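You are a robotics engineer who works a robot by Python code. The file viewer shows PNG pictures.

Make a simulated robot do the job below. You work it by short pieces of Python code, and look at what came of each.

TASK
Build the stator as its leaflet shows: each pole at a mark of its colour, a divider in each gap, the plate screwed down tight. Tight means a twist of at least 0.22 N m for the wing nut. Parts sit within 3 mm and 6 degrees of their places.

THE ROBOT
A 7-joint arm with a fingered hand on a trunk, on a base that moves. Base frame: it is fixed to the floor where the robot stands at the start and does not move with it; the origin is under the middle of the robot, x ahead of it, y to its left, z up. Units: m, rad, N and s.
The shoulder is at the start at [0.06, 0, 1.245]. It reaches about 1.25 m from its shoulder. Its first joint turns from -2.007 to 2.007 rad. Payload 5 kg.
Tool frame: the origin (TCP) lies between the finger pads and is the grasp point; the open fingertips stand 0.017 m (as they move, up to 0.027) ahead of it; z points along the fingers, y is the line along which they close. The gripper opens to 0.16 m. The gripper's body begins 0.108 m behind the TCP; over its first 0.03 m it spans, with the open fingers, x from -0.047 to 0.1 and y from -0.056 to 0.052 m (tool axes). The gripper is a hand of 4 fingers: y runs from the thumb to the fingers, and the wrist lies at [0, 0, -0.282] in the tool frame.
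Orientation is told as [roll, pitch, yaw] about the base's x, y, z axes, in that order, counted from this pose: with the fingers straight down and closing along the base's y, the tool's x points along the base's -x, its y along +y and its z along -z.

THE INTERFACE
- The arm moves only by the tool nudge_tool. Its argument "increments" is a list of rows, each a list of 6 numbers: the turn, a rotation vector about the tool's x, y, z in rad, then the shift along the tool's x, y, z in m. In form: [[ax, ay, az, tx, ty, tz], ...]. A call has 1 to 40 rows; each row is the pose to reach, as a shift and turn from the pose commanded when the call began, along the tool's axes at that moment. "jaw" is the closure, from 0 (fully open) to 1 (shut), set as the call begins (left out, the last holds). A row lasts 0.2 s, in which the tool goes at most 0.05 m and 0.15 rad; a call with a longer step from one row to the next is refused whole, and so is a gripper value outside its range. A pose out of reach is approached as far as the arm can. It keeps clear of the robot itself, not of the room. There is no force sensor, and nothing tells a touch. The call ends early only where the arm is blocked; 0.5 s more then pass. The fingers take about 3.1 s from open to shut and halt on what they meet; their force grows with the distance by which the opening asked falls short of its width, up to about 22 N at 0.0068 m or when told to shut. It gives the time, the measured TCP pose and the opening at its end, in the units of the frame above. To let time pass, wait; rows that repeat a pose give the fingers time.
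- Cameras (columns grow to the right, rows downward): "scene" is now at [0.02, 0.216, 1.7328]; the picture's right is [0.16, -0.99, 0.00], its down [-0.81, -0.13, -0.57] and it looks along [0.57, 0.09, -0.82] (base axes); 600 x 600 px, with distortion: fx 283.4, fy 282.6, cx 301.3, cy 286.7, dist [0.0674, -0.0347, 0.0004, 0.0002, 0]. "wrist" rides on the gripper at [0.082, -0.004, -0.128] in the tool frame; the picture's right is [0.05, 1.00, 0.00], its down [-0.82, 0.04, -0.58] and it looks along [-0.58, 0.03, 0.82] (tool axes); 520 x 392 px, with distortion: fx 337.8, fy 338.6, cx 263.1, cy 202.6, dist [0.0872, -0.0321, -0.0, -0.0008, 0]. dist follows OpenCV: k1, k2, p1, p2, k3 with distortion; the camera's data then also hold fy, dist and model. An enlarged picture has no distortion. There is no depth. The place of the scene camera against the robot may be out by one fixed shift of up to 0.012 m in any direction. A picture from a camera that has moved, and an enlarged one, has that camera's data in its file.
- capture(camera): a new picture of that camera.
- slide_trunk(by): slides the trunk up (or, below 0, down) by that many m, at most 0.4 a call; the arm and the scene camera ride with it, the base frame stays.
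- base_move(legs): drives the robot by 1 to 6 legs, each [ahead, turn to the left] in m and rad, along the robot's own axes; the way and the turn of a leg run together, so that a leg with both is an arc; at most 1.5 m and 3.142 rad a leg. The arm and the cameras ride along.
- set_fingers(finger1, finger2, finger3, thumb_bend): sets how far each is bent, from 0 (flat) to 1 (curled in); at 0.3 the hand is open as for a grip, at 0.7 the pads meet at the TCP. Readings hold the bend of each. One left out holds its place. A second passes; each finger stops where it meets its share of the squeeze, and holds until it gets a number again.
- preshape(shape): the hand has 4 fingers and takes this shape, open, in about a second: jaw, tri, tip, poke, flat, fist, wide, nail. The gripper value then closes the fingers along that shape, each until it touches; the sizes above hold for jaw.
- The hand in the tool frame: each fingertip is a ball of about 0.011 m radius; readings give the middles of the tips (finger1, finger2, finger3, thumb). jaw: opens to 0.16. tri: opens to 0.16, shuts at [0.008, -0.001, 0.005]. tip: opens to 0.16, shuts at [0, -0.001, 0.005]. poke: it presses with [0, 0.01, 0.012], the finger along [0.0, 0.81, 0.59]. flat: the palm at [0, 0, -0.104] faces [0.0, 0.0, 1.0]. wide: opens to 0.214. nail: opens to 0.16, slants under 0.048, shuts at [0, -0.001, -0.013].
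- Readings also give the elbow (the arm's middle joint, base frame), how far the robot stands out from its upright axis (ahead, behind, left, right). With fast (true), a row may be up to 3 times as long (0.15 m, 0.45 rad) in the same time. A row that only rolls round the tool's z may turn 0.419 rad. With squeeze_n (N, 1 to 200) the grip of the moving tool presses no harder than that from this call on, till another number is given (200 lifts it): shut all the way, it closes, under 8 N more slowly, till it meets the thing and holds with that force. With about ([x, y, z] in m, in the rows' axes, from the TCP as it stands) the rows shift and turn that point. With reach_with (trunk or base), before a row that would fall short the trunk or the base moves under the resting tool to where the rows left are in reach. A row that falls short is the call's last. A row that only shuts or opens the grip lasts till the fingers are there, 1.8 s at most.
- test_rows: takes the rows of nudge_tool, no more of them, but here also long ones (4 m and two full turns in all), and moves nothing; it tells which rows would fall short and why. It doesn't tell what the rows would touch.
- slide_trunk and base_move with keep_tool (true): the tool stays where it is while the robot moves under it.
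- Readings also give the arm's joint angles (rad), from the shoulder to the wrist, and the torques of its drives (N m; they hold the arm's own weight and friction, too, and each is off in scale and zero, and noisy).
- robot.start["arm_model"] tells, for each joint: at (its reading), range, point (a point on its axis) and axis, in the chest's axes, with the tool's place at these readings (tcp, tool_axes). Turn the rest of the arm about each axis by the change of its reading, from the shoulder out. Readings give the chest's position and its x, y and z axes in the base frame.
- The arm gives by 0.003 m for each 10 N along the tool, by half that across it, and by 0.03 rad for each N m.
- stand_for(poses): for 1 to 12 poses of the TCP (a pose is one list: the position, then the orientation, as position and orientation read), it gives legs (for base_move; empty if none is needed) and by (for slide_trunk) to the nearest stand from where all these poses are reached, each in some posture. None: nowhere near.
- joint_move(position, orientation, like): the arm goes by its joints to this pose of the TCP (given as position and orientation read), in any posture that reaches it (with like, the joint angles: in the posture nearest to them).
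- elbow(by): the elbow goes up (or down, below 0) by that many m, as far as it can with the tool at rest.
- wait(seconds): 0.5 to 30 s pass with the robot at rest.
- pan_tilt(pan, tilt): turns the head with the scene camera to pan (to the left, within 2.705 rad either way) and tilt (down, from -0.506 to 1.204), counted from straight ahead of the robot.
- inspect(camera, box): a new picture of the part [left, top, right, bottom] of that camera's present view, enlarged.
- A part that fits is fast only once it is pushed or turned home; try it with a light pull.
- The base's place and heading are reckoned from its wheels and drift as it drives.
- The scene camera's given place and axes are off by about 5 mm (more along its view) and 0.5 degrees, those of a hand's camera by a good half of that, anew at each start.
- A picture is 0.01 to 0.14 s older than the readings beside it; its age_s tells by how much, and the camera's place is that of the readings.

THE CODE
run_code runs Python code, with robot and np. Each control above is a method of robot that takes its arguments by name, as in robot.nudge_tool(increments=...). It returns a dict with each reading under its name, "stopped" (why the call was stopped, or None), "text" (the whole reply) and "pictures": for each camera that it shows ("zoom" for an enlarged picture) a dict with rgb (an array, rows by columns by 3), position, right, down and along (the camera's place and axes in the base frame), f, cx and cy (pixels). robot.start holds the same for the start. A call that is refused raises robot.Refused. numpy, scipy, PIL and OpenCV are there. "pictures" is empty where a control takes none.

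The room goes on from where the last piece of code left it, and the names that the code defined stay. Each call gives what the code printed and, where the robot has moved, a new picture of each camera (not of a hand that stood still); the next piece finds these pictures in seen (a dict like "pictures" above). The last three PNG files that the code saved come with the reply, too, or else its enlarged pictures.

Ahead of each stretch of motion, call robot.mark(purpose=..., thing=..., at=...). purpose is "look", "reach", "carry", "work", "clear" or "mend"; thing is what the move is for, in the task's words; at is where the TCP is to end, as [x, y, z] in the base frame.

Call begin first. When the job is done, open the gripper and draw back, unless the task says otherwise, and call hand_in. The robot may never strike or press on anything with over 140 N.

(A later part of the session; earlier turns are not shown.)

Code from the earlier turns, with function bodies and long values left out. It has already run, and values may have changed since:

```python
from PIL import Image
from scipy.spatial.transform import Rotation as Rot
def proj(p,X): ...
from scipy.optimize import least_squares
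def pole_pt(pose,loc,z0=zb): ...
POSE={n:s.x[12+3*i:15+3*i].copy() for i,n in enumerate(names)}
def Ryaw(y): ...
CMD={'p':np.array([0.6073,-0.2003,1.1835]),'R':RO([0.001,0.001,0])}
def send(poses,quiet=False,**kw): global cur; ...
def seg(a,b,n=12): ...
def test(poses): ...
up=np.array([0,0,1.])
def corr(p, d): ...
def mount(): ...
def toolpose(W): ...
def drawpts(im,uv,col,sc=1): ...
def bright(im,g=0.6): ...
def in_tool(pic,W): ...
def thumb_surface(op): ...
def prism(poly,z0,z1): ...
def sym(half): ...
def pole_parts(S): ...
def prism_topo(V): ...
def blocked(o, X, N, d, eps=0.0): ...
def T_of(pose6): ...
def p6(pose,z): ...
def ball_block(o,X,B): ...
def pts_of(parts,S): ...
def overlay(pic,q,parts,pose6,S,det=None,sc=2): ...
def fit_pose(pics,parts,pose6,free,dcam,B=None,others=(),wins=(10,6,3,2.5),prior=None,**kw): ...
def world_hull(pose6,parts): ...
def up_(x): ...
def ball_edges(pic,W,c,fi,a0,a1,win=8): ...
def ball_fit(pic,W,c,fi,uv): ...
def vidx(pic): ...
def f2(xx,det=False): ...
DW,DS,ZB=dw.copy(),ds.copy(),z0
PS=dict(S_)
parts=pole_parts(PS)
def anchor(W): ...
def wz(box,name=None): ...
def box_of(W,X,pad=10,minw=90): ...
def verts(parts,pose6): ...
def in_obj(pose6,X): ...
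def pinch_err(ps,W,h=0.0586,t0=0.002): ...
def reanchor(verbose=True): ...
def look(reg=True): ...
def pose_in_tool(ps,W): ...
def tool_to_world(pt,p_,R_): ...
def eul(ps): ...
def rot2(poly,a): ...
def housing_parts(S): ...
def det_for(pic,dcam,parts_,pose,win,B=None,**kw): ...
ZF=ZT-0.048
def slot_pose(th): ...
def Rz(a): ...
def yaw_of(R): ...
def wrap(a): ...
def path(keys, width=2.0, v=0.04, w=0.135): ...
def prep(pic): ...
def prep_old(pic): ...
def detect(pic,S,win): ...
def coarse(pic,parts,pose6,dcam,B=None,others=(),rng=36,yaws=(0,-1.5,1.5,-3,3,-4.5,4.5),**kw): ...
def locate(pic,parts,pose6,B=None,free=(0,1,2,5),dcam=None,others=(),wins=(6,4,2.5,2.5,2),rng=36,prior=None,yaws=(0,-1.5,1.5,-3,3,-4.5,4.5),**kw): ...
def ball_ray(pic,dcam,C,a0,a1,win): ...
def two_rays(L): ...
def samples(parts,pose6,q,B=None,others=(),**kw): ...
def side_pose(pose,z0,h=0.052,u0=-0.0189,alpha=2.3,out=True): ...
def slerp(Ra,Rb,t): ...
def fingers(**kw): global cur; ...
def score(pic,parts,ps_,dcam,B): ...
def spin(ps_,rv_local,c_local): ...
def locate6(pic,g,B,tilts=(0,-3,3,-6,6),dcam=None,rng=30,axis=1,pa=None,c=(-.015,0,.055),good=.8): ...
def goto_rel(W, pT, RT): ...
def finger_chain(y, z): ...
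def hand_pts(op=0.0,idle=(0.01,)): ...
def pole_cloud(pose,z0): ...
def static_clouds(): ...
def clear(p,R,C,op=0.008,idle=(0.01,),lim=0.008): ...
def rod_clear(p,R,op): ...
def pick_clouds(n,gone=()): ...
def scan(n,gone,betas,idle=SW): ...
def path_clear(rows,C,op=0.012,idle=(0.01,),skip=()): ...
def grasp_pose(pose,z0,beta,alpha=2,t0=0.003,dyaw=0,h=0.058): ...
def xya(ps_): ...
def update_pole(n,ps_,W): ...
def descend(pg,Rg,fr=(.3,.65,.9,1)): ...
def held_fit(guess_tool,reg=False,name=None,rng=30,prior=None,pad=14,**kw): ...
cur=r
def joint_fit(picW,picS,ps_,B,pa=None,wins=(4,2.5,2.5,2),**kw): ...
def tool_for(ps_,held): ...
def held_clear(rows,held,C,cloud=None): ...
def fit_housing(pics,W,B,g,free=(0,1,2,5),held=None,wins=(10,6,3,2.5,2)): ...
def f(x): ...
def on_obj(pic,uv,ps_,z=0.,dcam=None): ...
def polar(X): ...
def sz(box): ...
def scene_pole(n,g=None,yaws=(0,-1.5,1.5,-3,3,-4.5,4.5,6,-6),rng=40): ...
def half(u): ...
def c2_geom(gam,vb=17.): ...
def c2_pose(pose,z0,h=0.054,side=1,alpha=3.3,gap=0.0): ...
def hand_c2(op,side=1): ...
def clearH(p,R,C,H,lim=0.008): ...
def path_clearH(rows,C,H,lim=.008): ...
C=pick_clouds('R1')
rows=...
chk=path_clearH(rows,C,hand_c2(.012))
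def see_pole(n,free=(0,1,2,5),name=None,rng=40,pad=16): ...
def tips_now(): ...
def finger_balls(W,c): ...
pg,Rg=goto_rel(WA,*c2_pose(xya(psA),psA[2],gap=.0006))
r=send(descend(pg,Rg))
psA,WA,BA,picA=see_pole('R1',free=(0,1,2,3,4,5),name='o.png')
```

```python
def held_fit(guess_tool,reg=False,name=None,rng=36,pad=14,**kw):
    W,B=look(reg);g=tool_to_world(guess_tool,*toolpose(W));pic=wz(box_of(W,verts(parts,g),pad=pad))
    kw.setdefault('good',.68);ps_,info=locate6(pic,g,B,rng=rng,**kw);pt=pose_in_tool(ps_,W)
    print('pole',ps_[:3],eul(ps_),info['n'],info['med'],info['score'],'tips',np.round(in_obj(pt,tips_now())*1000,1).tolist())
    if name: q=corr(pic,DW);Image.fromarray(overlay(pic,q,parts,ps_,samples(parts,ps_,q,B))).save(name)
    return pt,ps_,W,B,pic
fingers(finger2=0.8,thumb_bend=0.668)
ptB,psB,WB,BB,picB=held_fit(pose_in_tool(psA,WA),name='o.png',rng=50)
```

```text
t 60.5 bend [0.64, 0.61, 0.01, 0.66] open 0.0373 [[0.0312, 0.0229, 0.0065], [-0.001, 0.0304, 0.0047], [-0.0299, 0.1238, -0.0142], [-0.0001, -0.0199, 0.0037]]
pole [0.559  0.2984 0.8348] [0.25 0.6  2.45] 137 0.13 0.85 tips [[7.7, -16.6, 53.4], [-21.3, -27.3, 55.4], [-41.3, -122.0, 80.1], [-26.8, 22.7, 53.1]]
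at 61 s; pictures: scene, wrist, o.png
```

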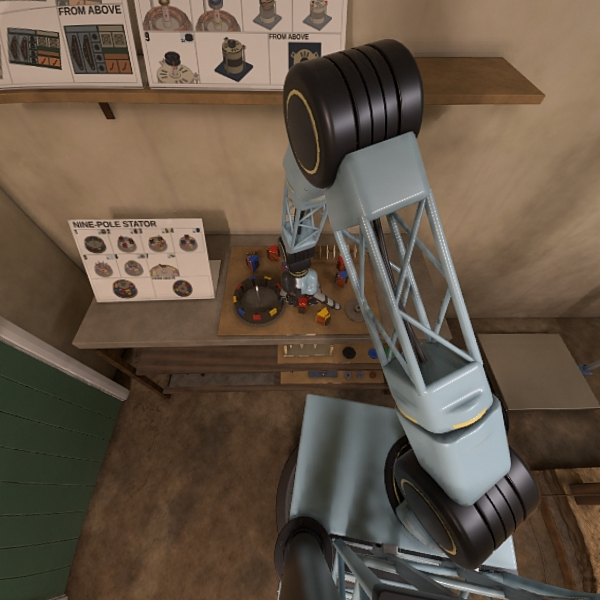

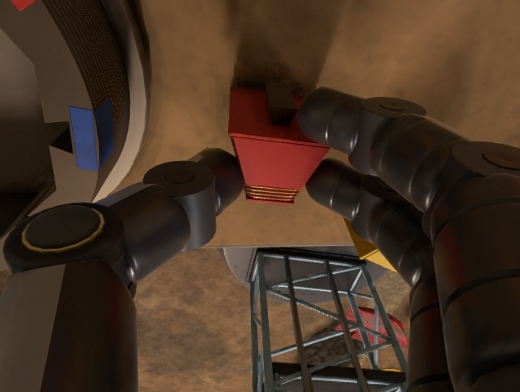

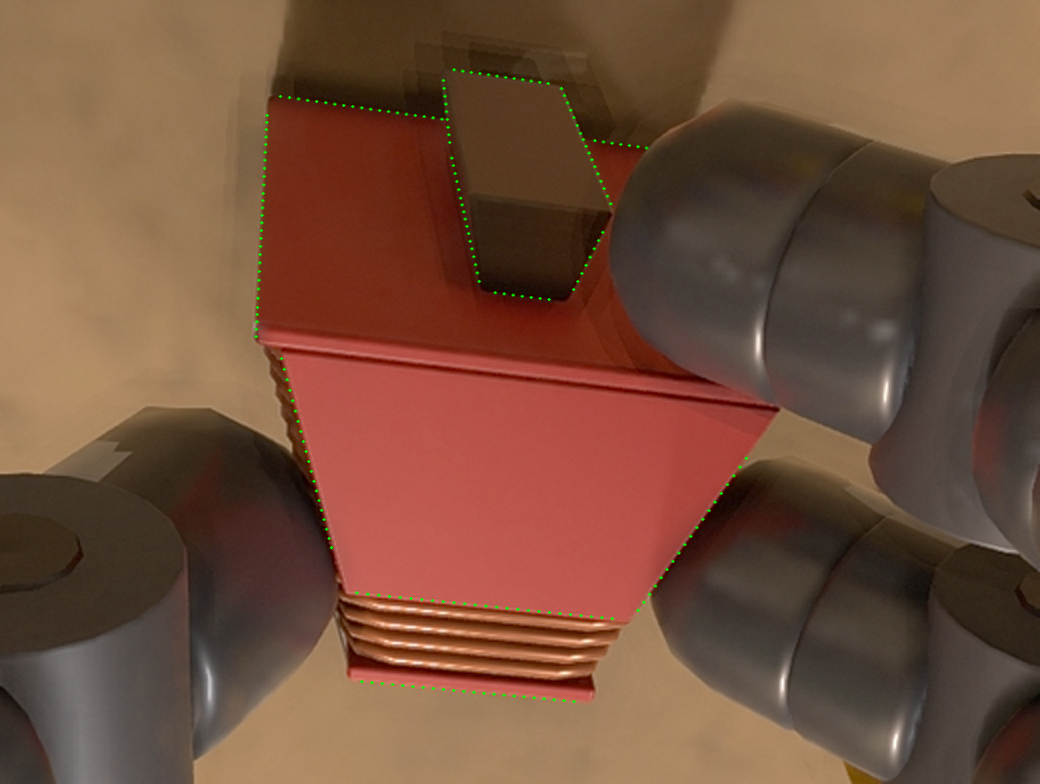

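```python
sp=slot_pose(70)
robot.mark(purpose='carry',thing='red pole',at=list(map(float,c2_pose(sp,ZF+.005)[0])))
r=send([(CMD['p']+up*d,CMD['R']) for d in(0.003,0.010)]);print(r['bend'],r['fingertips'])
ptC,psC,WC,BC,picC=held_fit(ptB,name='o.png');print('lowest',verts(parts,psC)[:,2].min()-psB[2])
```

```text
t 61.4 stop None pos [0.5335, 0.3006, 0.9029] ori [   3.21    0.   -171.31] open 0.04 
 meas-cmd mm [-2.   1.2 -0.6] rot deg [ 0.06 -0.04 -0.32] 
 tips [0.0002, 0.0231, 0.0041] [0.0005, -0.023, 0.0052] q [-0.679, 0.709, -0.105, 2.054, 0.038, 0.407, 1.981] tau [-1.41, -35.03, 0.2, -8.94, -0.17, 0.01, 0.27] elbow [0.3427, 0.2193, 1.5945] chest z 1.2445
[0.64, 0.64, 0.01, 0.65] [[0.0312, 0.0229, 0.0065], [0.0002, 0.0231, 0.0041], [-0.0299, 0.1238, -0.0142], [0.0005, -0.023, 0.0052]]
pole [0.564  0.2978 0.8378] [-1.17 -0.93  0.48] 108 0.11 0.56 tips [[5.9, -15.8, 60.5], [-23.7, -20.2, 63.3], [-38.9, -123.4, 85.7], [-30.4, 25.3, 60.5]]
lowest 0.0023200819703416142
at 61 s; pictures: scene, wrist, o.png
```

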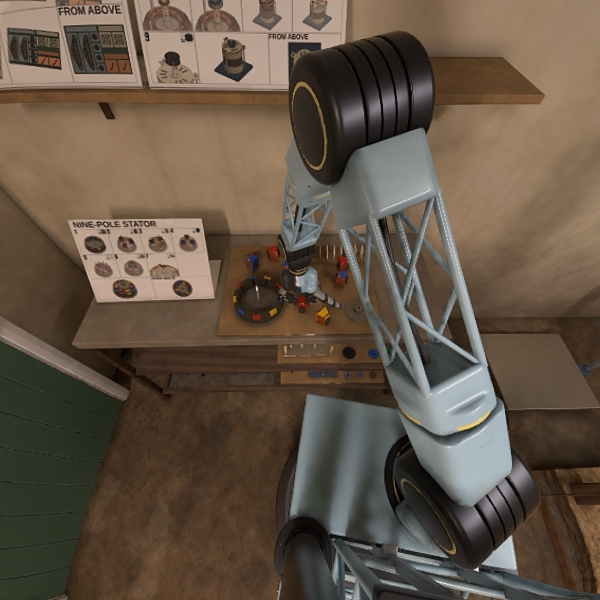

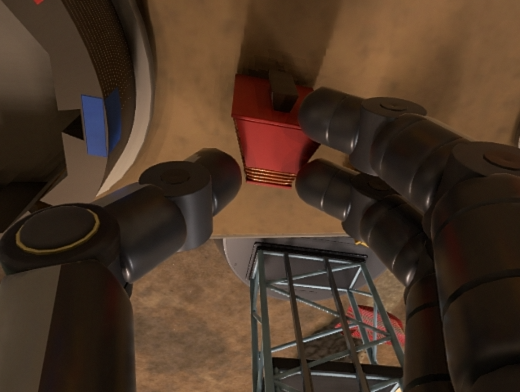

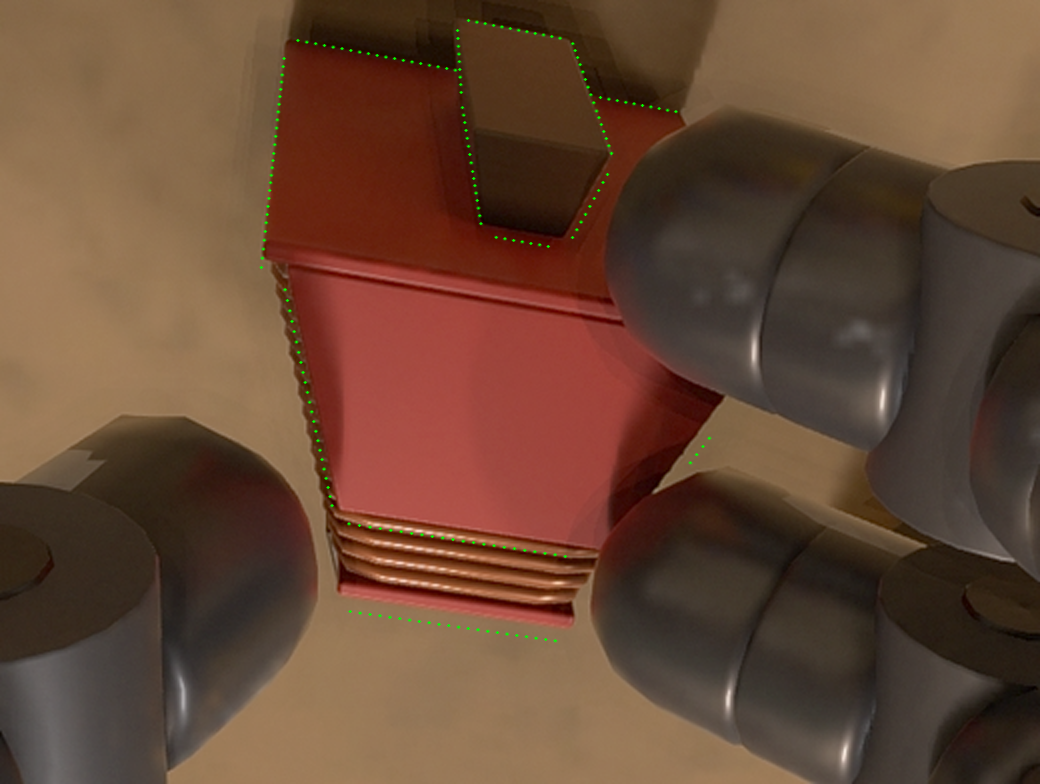

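```python
F1=np.array([8.4,16.4])
def j4(gam,beta=0):
    g=np.radians(gam);ex=np.array([np.cos(g),-np.sin(g)]);ey=np.array([np.sin(g),np.cos(g)]);o=F1-30*np.cos(np.radians(beta))*ex
    y2=least_squares(lambda y:(o+y*ey)[1]-half((o+y*ey)[0]),[10]).x[0];yt=least_squares(lambda y:-(o+y*ey)[1]-half((o+y*ey)[0]),[-40]).x[0]
    return o+y2*ey,o+yt*ey,y2-yt,-yt
for gam in(10,5,0,-5,-10,-15,-20):
    a,b,w2,w1=j4(gam);print(gam,a,b,'w2',round(w2,2),'w1',round(w1,2),'E',round(w2+w1,2),round(w2+.5*w1,2))
ptC,psC,WC,BC,picC=held_fit(ptC,name='o.png',tilts=(3,0,-3),good=.75)
```

```text
10 [-20.2954  26.4236] [-29.0809 -23.4014] w2 50.59 w1 45.71 E 96.3 73.45
5 [-20.8545  26.2313] [-25.3102 -24.6985] w2 51.12 w1 43.88 E 95.0 73.06
0 [-21.6     25.9748] [-21.6    -25.9748] w2 51.95 w1 42.37 E 94.32 73.14
-5 [-22.5245  25.6568] [-17.8958 -27.2491] w2 53.11 w1 41.19 E 94.3 73.7
-10 [-23.6281  25.2772] [-14.1384 -28.5416] w2 54.65 w1 40.35 E 94.99 74.82
-15 [-24.918   24.8334] [-10.2586 -29.8763] w2 56.64 w1 39.87 E 96.51 76.57
-20 [-26.4083  24.3208] [ -6.1703 -31.2827] w2 59.17 w1 39.82 E 99.0 79.08
pole [0.5633 0.2978 0.8355] [-1.02 -0.14  0.54] 124 0.24 0.71 tips [[5.7, -15.7, 63.0], [-24.0, -20.0, 65.3], [-39.6, -123.1, 87.8], [-30.5, 25.5, 62.3]]
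at 61 s; pictures: o.png
```

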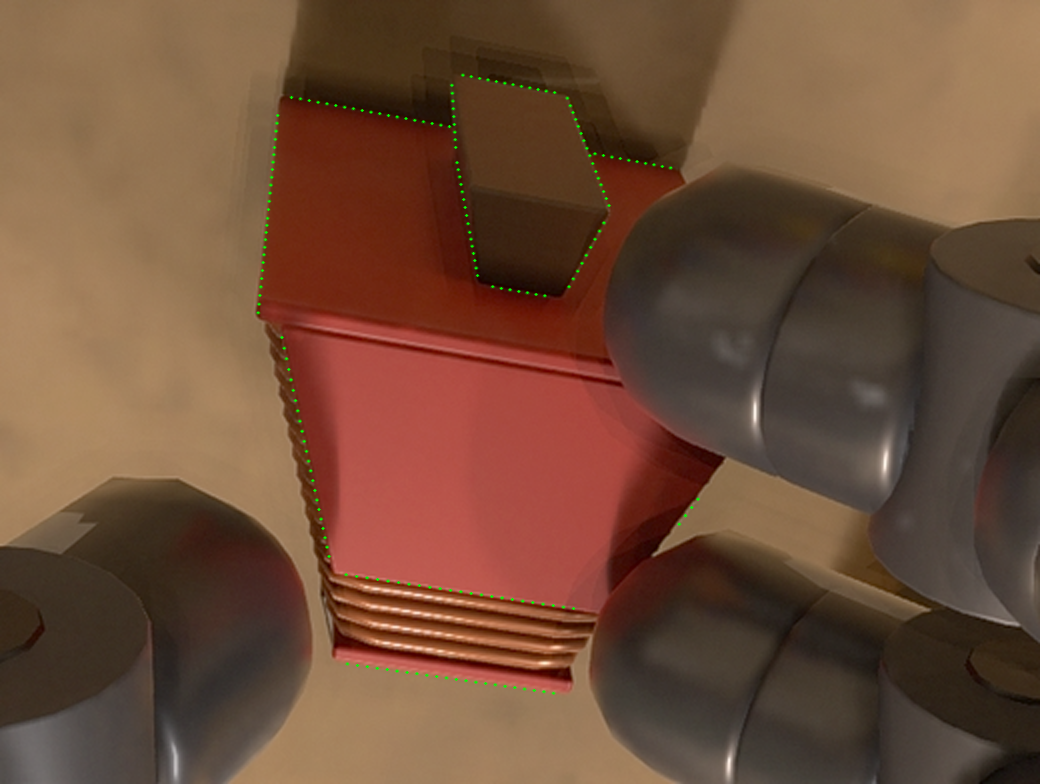

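```python
update_pole('R1',psC,WC)
def j4_pose(pose,z0,h=0.050,side=1,alpha=2.3,u0=-0.0203,beta=-5,gam=0):
    c=pole_pt(pose,[u0,0,h],z0)[0]
    R=Ryaw(pose[2]+(np.pi+np.radians(gam) if side>0 else -np.radians(gam)))@Rot.from_rotvec([np.radians(-alpha),0,0]).as_matrix()@Rot.from_rotvec([0,np.radians(beta*side),0]).as_matrix()
    return c-R@np.array([0,-0.001,0.0051]),R
def hand_j(yf,yt,y1=None,y3=None):
    H=hand_pts(0)
    def fin(x,y,z=6.2):
        ch=[(x,*c) for c in finger_chain(y,z)];return np.vstack([seg(ch[i],ch[i+1],10) for i in range(3)])/1000,.0115
    o=-yt-26;th=[(0,yt,4),(0,-38-.8*o,-19),(0,-62-.45*o,-55),(0,-47,-104)]
    H['thumb']=(np.vstack([seg(th[i],th[i+1]) for i in range(3)])/1000,.0128)
    H['f2']=fin(0,yf);H['f1']=fin(30,yf if y1 is None else y1);H['f3']=fin(-30,yf if y3 is None else y3);return H
for side in(1,-1):
    print(side,{n:clearH(*j4_pose(POSE[n],ZB,side=side),pick_clouds(n),hand_j(32,-34),.006) for n in POSE})
pg,Rg=j4_pose(POSE['R1'],ZB)
print(clearH(pg+.028*up,Rg,pick_clouds('R1'),hand_j(90,-93)),clearH(*j4_pose(slot_pose(70),ZF+.012),static_clouds(),hand_j(26,-27,16,0)))
robot.mark(purpose='mend',thing='red pole',at=list(map(float,pg)))
r=send(path([(CMD['p']+.012*up,CMD['R'],.012),(pg+.028*up,Rg,.015)],width=1.5,w=.08))
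r=robot.preshape(shape='jaw');cur=r;print(r['time_s'],r['bend'],r['fingertips'])
```

```text
1 {'Y1': {}, 'R1': {}, 'B1': {}, 'R2': {}, 'B2': {}, 'R3': {'thumb/B2': 2.3, 'f2/div': -7.6, 'f1/div': -8.9, 'f3/div': -5.4}, 'Y2': {'f2/div': -4.5, 'f1/div': -9.7}, 'B3': {}, 'Y3': {}}
-1 {'Y1': {}, 'R1': {}, 'B1': {}, 'R2': {}, 'B2': {}, 'R3': {'thumb/div': -8.7, 'f2/B2': 1.9, 'f3/B2': -0.1}, 'Y2': {'thumb/div': -5.2}, 'B3': {}, 'Y3': {'f1/B3': -3.6}}
{'thumb/hous': 4.9} {'f1/hous': -0.4, 'f3/rod': 3.4}
t 62.9 stop None pos [0.5442, 0.2956, 0.9149] ori [   2.46   -5.1  -179.74] open 0.0379 
 meas-cmd mm [ 1.   1.1 -1.5] rot deg [-0.15  0.1  -0.07] 
 tips [-0.0001, 0.0177, 0.0024] [-0.0002, -0.0215, 0.0051] q [-0.609, 0.714, -0.08, 1.991, 0.122, 0.541, 2.002] tau [-0.65, -35.94, 0.23, -7.92, -0.15, 0.39, -0.09] elbow [0.3576, 0.2024, 1.5939] chest z 1.2445
63.8 [0.32, 0.33, 0.27, 0.32] [[0.0303, 0.0859, 0.0074], [-0.0002, 0.0845, 0.0083], [-0.0301, 0.094, 0.006], [-0.0001, -0.0886, 0.0058]]
at 64 s; pictures: scene, wrist
```

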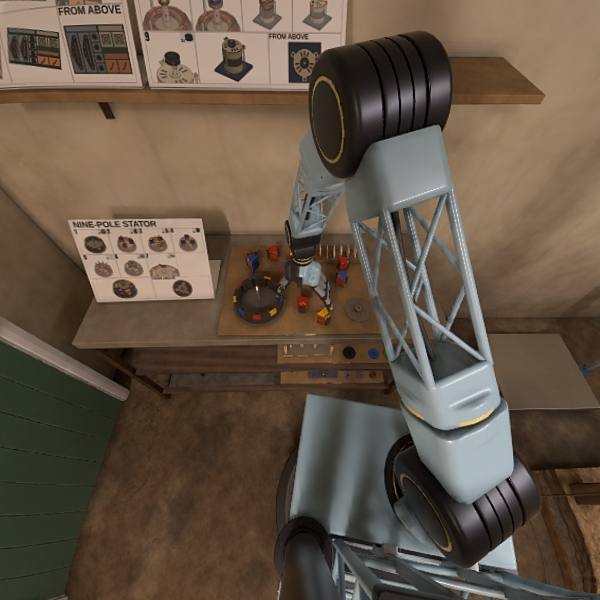

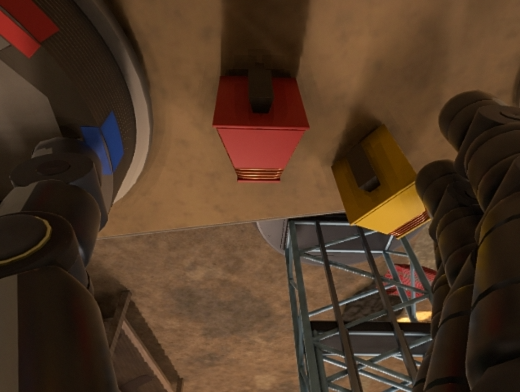

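```python
psA,WA,BA,picA=see_pole('R1');update_pole('R1',psA,WA)
pg,Rg=goto_rel(WA,*j4_pose(xya(psA),psA[2]))
robot.mark(purpose='mend',thing='red pole',at=list(map(float,pg)))
r=send([(CMD['p'],CMD['R'])]+descend(pg,Rg,(.2,.45,.7,.9,1)),jaw=0.735,squeeze_n=200);print(r['bend'],r['fingertips'])
psA,WA,BA,picA=see_pole('R1',free=(0,1,2,3,4,5),name='o.png')
```

```text
R1 [0.5617 0.2976 0.8333] [0.  0.  0.8] 167 0.23 0.72 
 tips [[10.4, -88.5, 74.8], [-19.5, -86.9, 76.5], [-49.2, -96.1, 81.8], [-18.5, 86.2, 71.8]]
t 67.8 stop None pos [0.5411, 0.2974, 0.8891] ori [   2.46   -5.1  -179.74] open 0.0428 
 meas-cmd mm [-0.6  1.6 -1.2] rot deg [-0.22  0.16 -0.32] 
 tips [0.0006, 0.0317, 0.0053] [-0.0005, -0.0339, 0.0045] q [-0.607, 0.757, -0.075, 1.986, 0.131, 0.499, 1.995] tau [0.33, -37.08, -0.15, -7.92, -0.15, 0.26, 0.19] elbow [0.37, 0.2126, 1.5783] chest z 1.2445
[0.6, 0.59, 0.59, 0.59] [[0.0302, 0.0311, 0.0055], [0.0006, 0.0317, 0.0053], [-0.0299, 0.0323, 0.0058], [-0.0005, -0.0339, 0.0045]]
R1 [0.5627 0.2976 0.8329] [-0.04 -0.11  0.63] 184 0.2 0.75 
 tips [[9.3, -32.6, 48.4], [-20.6, -33.0, 51.3], [-50.5, -33.4, 53.5], [-20.4, 32.6, 49.5]]
at 68 s; pictures: scene, wrist, o.png
```

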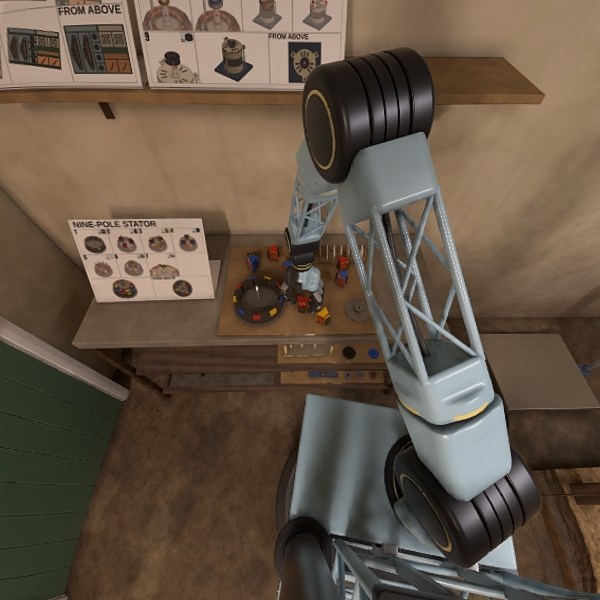

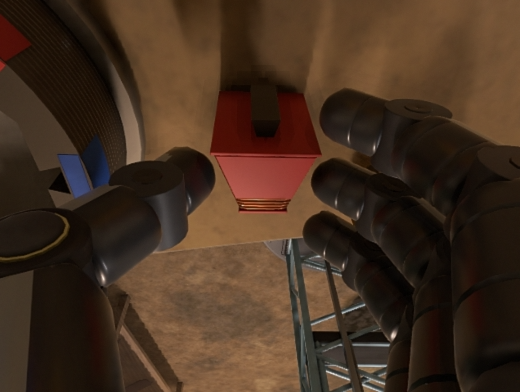

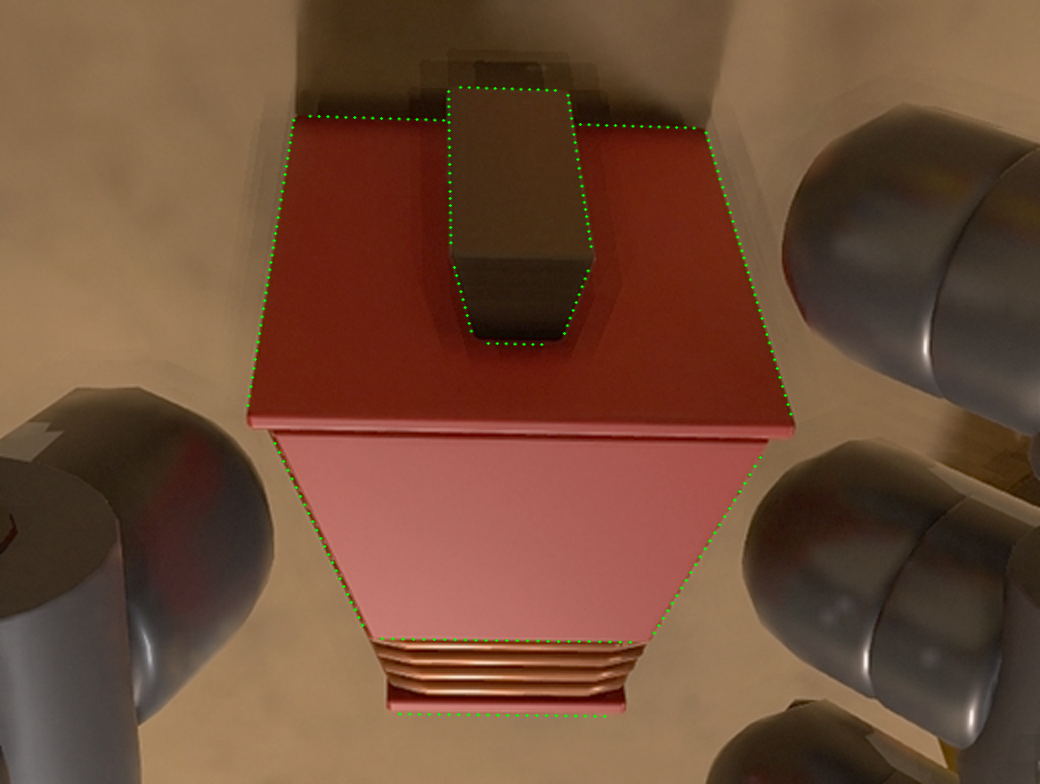

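```python
r=send([(CMD['p'],CMD['R'])]*6,jaw=1.0);print(r['bend'],r['fingertips'])
ptB,psB,WB,BB,picB=held_fit(pose_in_tool(psA,WA),name='o.png',rng=50)
```

```text
t 70.2 stop None pos [0.5411, 0.2976, 0.8891] ori [   2.46   -5.1  -179.74] open 0.0201 
 meas-cmd mm [-0.6  1.8 -1.2] rot deg [-0.22  0.16 -0.32] 
 tips [0.0003, 0.0266, 0.0059] [-0.0001, -0.024, 0.0028] q [-0.611, 0.757, -0.077, 1.986, 0.131, 0.499, 1.997] tau [0.2, -36.26, -1.23, -6.99, -0.2, 0.35, 0.06] elbow [0.3702, 0.2089, 1.5784] chest z 1.2445
[0.69, 0.62, 0.73, 0.63] [[0.0301, 0.0139, 0.0061], [0.0003, 0.0266, 0.0059], [-0.0302, 0.0019, 0.0022], [-0.0001, -0.024, 0.0028]]
pole [0.5621 0.2975 0.8329] [1.26 1.21 4.51] 136 0.26 0.69 tips [[7.8, -14.7, 47.6], [-23.0, -25.1, 50.5], [-50.8, 2.0, 54.6], [-19.2, 25.5, 50.5]]
at 70 s; pictures: scene, wrist, o.png
```

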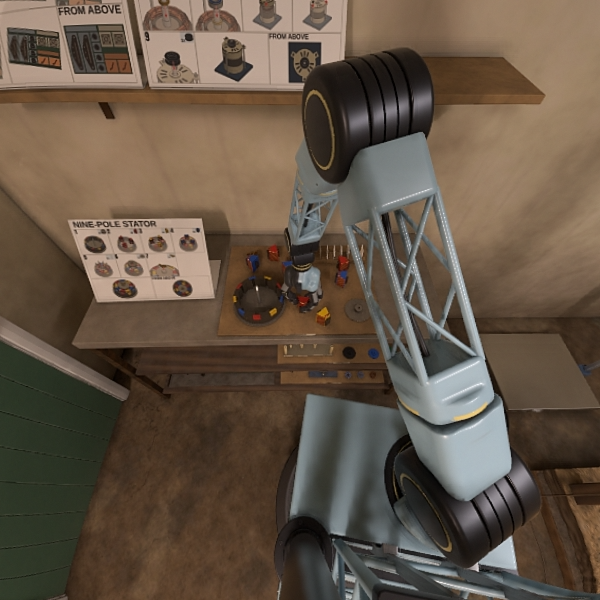

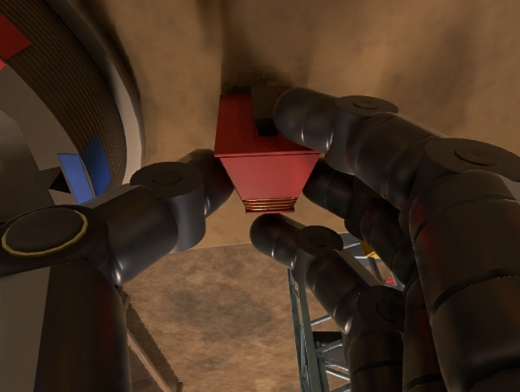

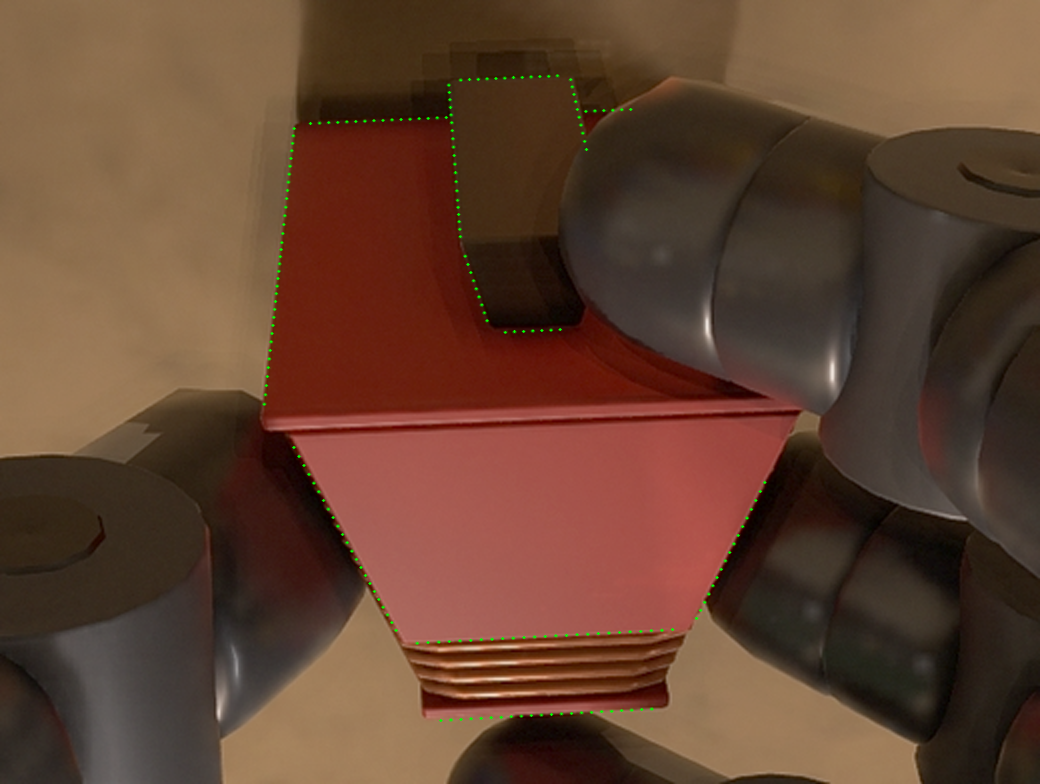

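```python
robot.mark(purpose='carry',thing='red pole',at=list(map(float,j4_pose(sp,ZF+.012)[0])))
r=send([(CMD['p']+up*d,CMD['R']) for d in(0.004,0.012)]);print(r['bend'],r['fingertips'])
ptC,psC,WC,BC,picC=held_fit(ptB,name='o.png');print('lowest',verts(parts,psC)[:,2].min()-psB[2])
print((ptC-ptB)[:3]*1000,np.degrees((Rot.from_rotvec(ptC[3:])*Rot.from_rotvec(ptB[3:]).inv()).as_rotvec()))
```

```text
t 71.1 stop None pos [0.5402, 0.2958, 0.9009] ori [   2.46   -5.1  -179.74] open 0.0174 
 meas-cmd mm [-1.5 -0.  -1.4] rot deg [-0.22  0.16 -0.32] 
 tips [-0.0001, 0.0278, 0.0068] [-0.0003, -0.0224, 0.0027] q [-0.611, 0.737, -0.08, 1.995, 0.131, 0.513, 1.995] tau [0.5, -37.76, 0.44, -8.22, -0.07, 0.47, 0.21] elbow [0.3633, 0.2069, 1.5862] chest z 1.2444
[0.71, 0.61, 0.74, 0.64] [[0.0296, 0.0091, 0.005], [-0.0001, 0.0278, 0.0068], [-0.0296, -0.0014, 0.0022], [-0.0003, -0.0224, 0.0027]]
pole [0.5551 0.2993 0.8412] [6.19 5.25 5.33] 84 0.19 0.51 tips [[8.4, -8.2, 54.1], [-23.1, -24.3, 54.7], [-50.5, 7.7, 54.7], [-18.8, 25.8, 51.6]]
lowest 0.005842752953939767
[-3.9218 -2.7993  4.221 ] [ 4.5865 -4.3036 -1.0992]
at 71 s; pictures: scene, wrist, o.png
```

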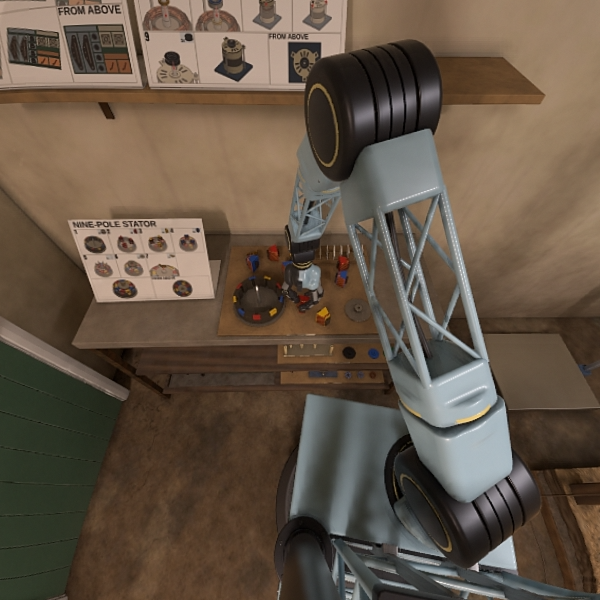

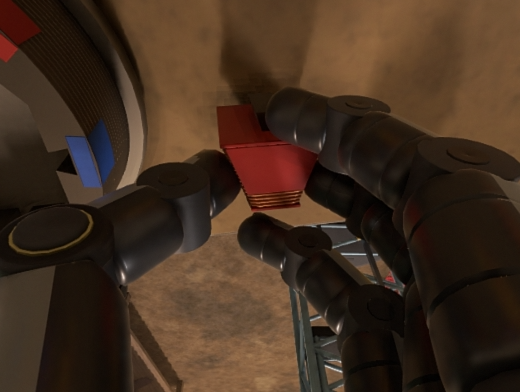

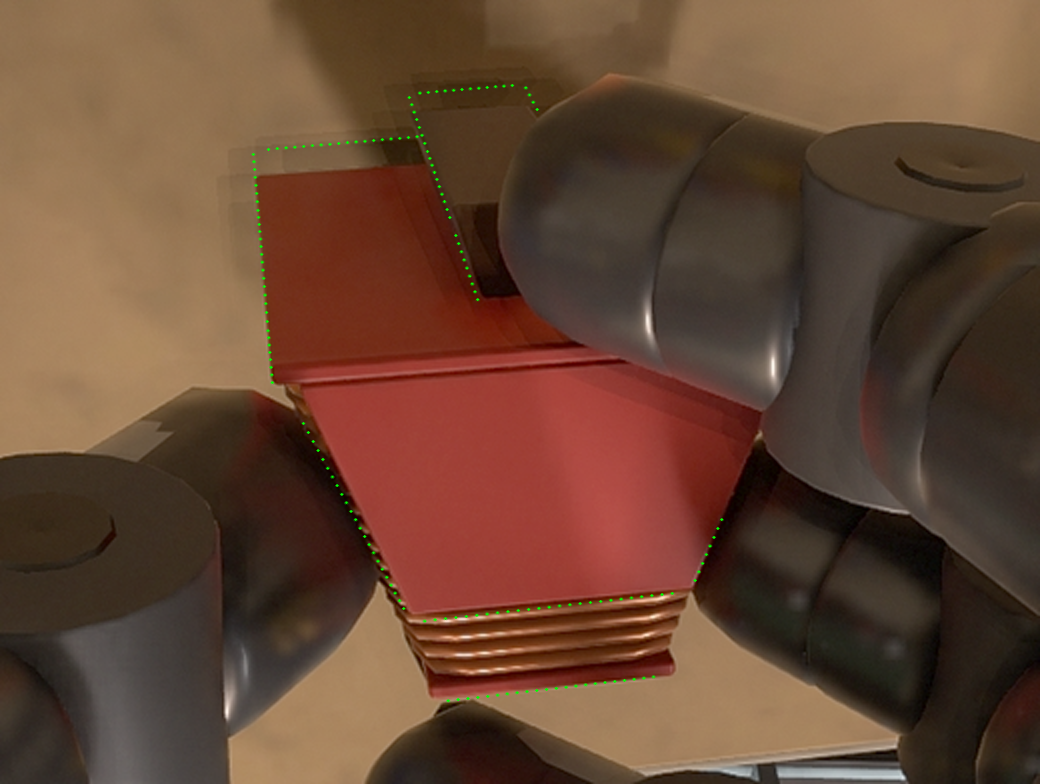

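```python
import inspect as _i
W=robot.capture(camera='wrist')
print(W['text'][:2500])
from PIL import Image
Image.fromarray(W['pictures']['wrist']['rgb']).resize((1040,784),Image.LANCZOS).save('w.png')
S=robot.capture(camera='scene')
Image.fromarray(S['pictures']['scene']['rgb']).resize((1200,1200),Image.LANCZOS).save('s.png')
```

```text
taken
at 71 s; pictures: w.png, s.png
```

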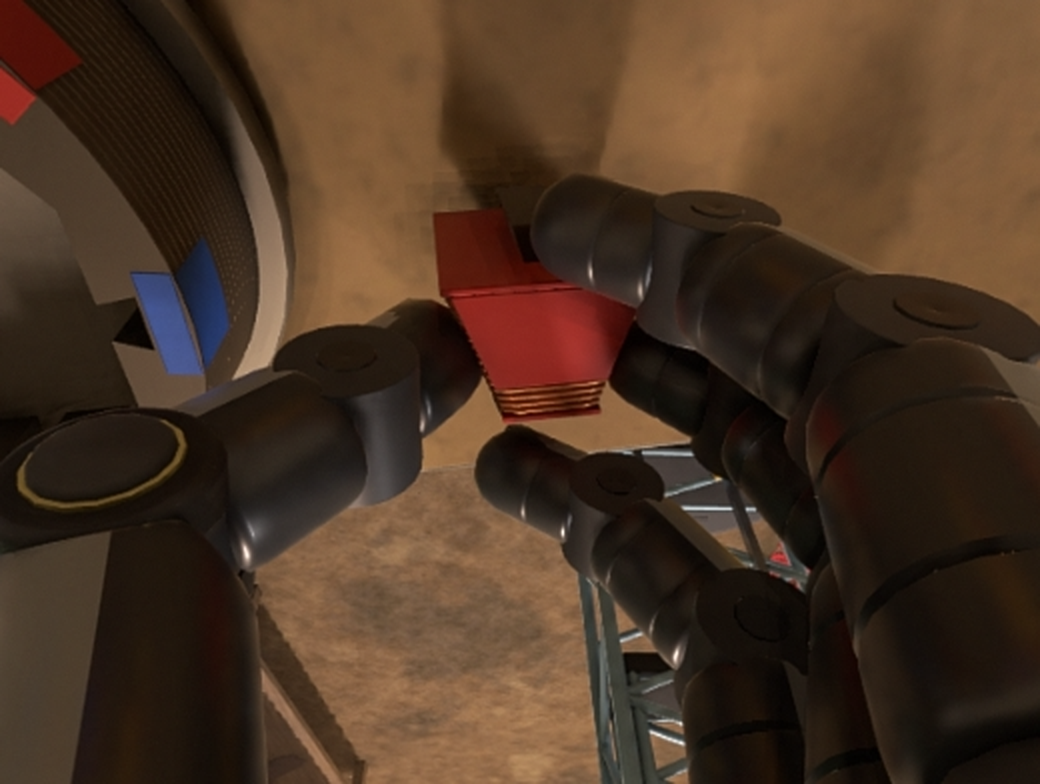

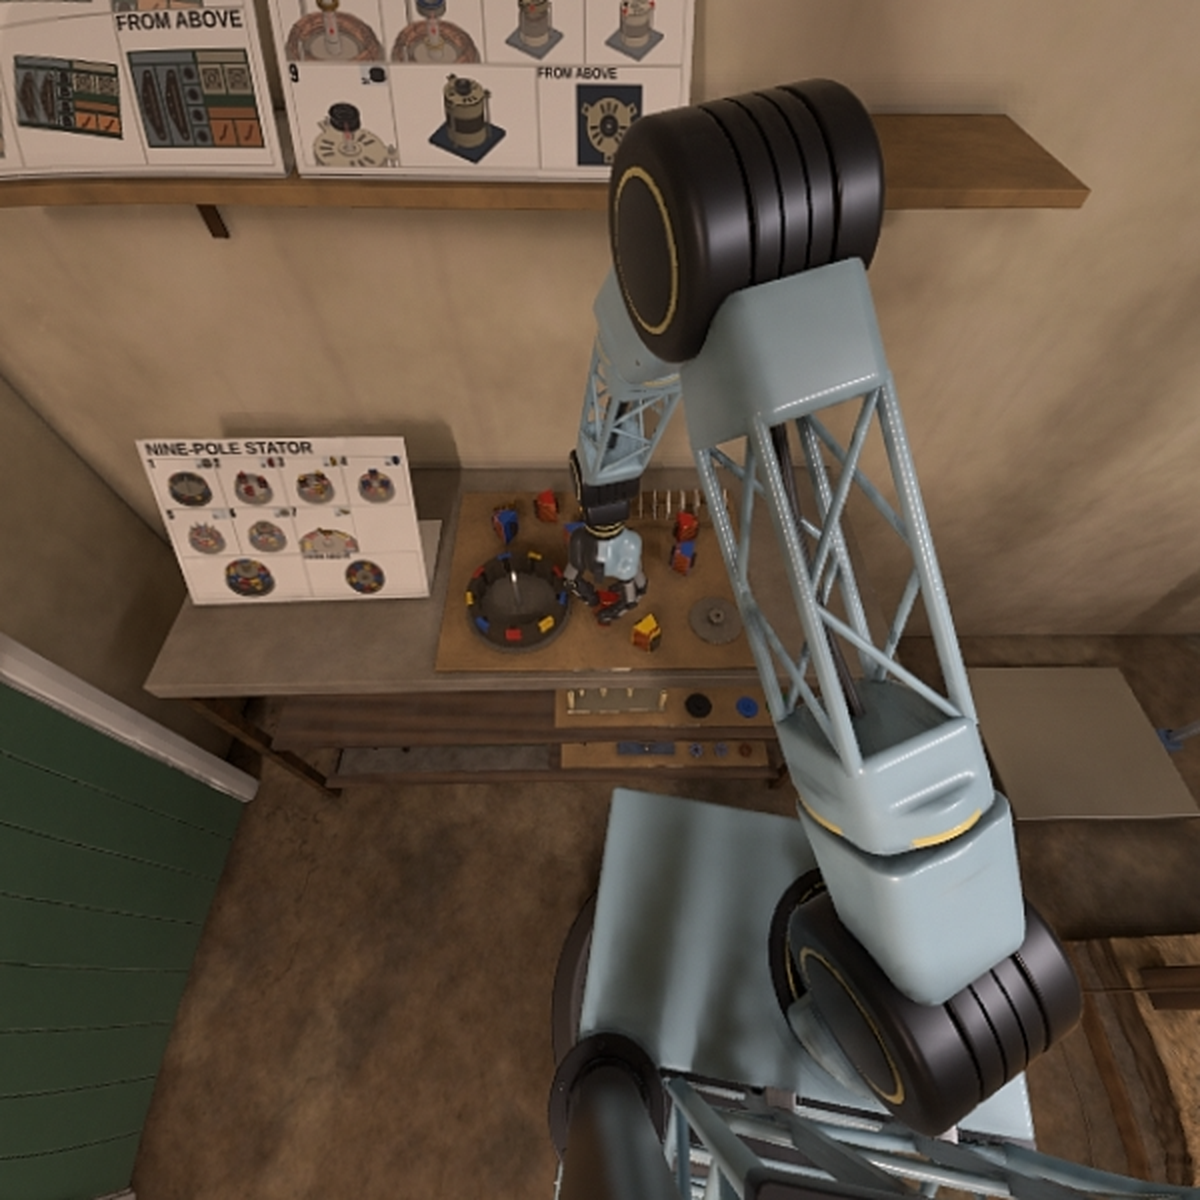

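```python
best=None
W,B=look(False)
g=tool_to_world(ptC,*toolpose(W));pic=wz(box_of(W,verts(parts,g),pad=16))
res_=[]
for tl in (0,3,6,9,-3):
  for rl in (0,-3,3):
    try:
        ps_,info=locate(pic,parts,spin(g,np.radians([rl,tl,0]),(-.015,0,.055)),B,free=(0,1,2,3,4,5),dcam=DW,rng=36,yaws=(0,-3,3))
        res_.append((score(pic,parts,ps_,DW,B),ps_,info))
    except Exception as e: pass
res_.sort(key=lambda a:-a[0])
for sc,ps_,info in res_[:5]: print(round(sc,2),ps_[:3],eul(ps_),info['n'],info['med'],np.round(in_obj(pose_in_tool(ps_,W),tips_now())*1000,1).tolist(), verts(parts,ps_)[:,2].min())
ps_=res_[0][1];q=corr(pic,DW);Image.fromarray(overlay(pic,q,parts,ps_,samples(parts,ps_,q,B))).save('o.png')
Image.fromarray(pic['rgb']).save('o2.png')
print(cur['text'])
```

```text
0.58 [0.5521 0.2991 0.8413] [6.2  8.95 5.23] 92 0.11 [[8.0, -8.1, 54.9], [-23.3, -24.5, 53.4], [-50.9, 7.3, 51.7], [-19.2, 25.6, 50.6]] 0.8389404005862561
0.56 [0.552  0.2991 0.8414] [6.19 9.   5.17] 92 0.1 [[8.0, -8.1, 54.9], [-23.3, -24.6, 53.4], [-50.9, 7.2, 51.6], [-19.3, 25.6, 50.6]] 0.8389834962714375
0.55 [0.552  0.2991 0.8414] [6.19 9.06 5.13] 94 0.11 [[8.0, -8.1, 54.9], [-23.3, -24.6, 53.3], [-51.0, 7.2, 51.6], [-19.3, 25.6, 50.5]] 0.8390225994523057
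0.55 [0.552  0.2991 0.8414] [6.18 9.1  5.09] 95 0.12 [[7.9, -8.1, 54.8], [-23.4, -24.6, 53.3], [-51.0, 7.1, 51.5], [-19.4, 25.5, 50.5]] 0.8390726039936701
0.55 [0.5552 0.2993 0.8413] [6.17 5.25 5.3 ] 86 0.14 [[8.3, -8.2, 54.0], [-23.2, -24.3, 54.5], [-50.5, 7.7, 54.6], [-18.8, 25.8, 51.5]] 0.8389075449221562
time_s: 71.1
position: [0.5402, 0.2958, 0.9009]
orientation: [0.043, -0.089, -3.137]
opening: 0.0174
shape: jaw
bend: [0.71, 0.61, 0.74, 0.64]
fingertips: [[0.0296, 0.0091, 0.005], [-0.0001, 0.0278, 0.0068], [-0.0296, -0.0014, 0.0022], [-0.0003, -0.0224, 0.0027]]
joint angles: [-0.611, 0.737, -0.08, 1.995, 0.131, 0.513, 1.995]
joint torques: [0.5, -37.76, 0.44, -8.22, -0.07, 0.47, 0.21]
elbow: [0.3633, 0.2069, 1.5862]
joints allow a turn about the tool's z of: [1.92, -6.109]
trunk travel left (down, up): [-0.6, 0.39]
robot x, y, heading: [-0.0028, -0.0018, -0.003]
stands out: [0.66, 0.31, 0.377, 0.35]
chest position: [0.0011, 0.0016, 1.2444]
chest axes: [[1.0, 0.0, -0.0003], [0.0, 1.0, -0.0004], [0.0003, 0.0004, 1.0]]
head pan, tilt: [0.159, 0.96]
at 71 s; pictures: o.png, o2.png
```

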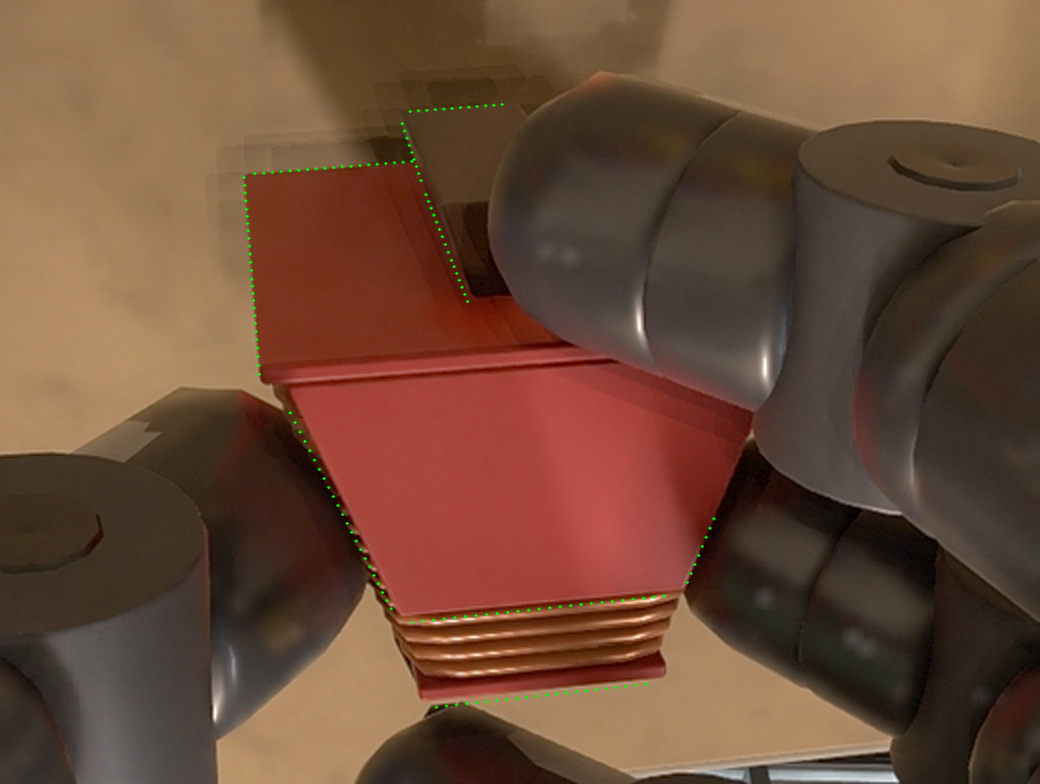

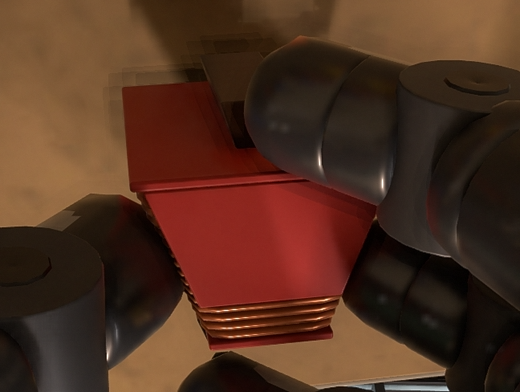

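```python
q=corr(pic,DW)
Wo,Wi,D,H=[PS[k]/1000 for k in('Wo','Wi','D','H')]
# picture o.png is 2x of pic
cs=[([0,Wo/2,0],(245,175)),([0,Wo/2,H],(259,376)),([-D,Wi/2,H],(421,699)),([-D,-Wi/2,H],(665,675)),
    ([.0083,.00595,.0116],(402,112)),([.0083,.00595,.0477],(441,205)),([0,.0037,.0477],(470,294)),([-.0236,.0127,H],(398,614)),([-.0236,-.0127,H],(684,589))]
def f(x):
    R,t=T_of(x);return (proj(q,np.array([c[0] for c in cs])@R.T+t)-(np.array([c[1] for c in cs])/2-0.25)).ravel()
s=least_squares(f,res_[0][1],x_scale=[.001]*3+[.02]*3);print(s.x,eul(s.x),np.round(s.fun,1))
ps_,info=fit_pose([pic],parts,s.x,list(range(6)),DW,B,wins=(3,2.5,2));print(ps_,eul(ps_),info,score(pic,parts,ps_,DW,B),verts(parts,ps_)[:,2].min()-ZB)
print(np.round(in_obj(pose_in_tool(ps_,W),tips_now())*1000,1).tolist())
Image.fromarray(overlay(pic,q,parts,ps_,samples(parts,ps_,q,B))).save('o.png')
zs=sz([275,275,335,335]);Image.fromarray(zs['rgb']).resize((1000,1000),Image.LANCZOS).save('s.png')
```

```text
[0.5519 0.2988 0.841  0.0948 0.1779 0.085 ] [5.92 9.93 5.4 ] [ 0.8 -0.4 -0.3 -3.3  1.   0.9 -0.2  0.  -1.  -1.1 -0.6  1.2  0.4  3.3
  0.2  0.8 -0.1 -1.3]
[0.5518 0.2992 0.8412 0.1077 0.1775 0.0729] [6.6  9.92 4.77] {'n': 115, 'med': 0.16, 'inl': 0.97, 'sd': array([0.15, 0.09, 0.34, 2.14, 3.54, 4.27])} 0.724934995174408 0.005323887672819216
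[[7.4, -7.7, 55.3], [-23.8, -24.4, 53.4], [-51.6, 7.1, 51.0], [-20.1, 25.7, 50.3]]
at 71 s; pictures: o.png, s.png
```

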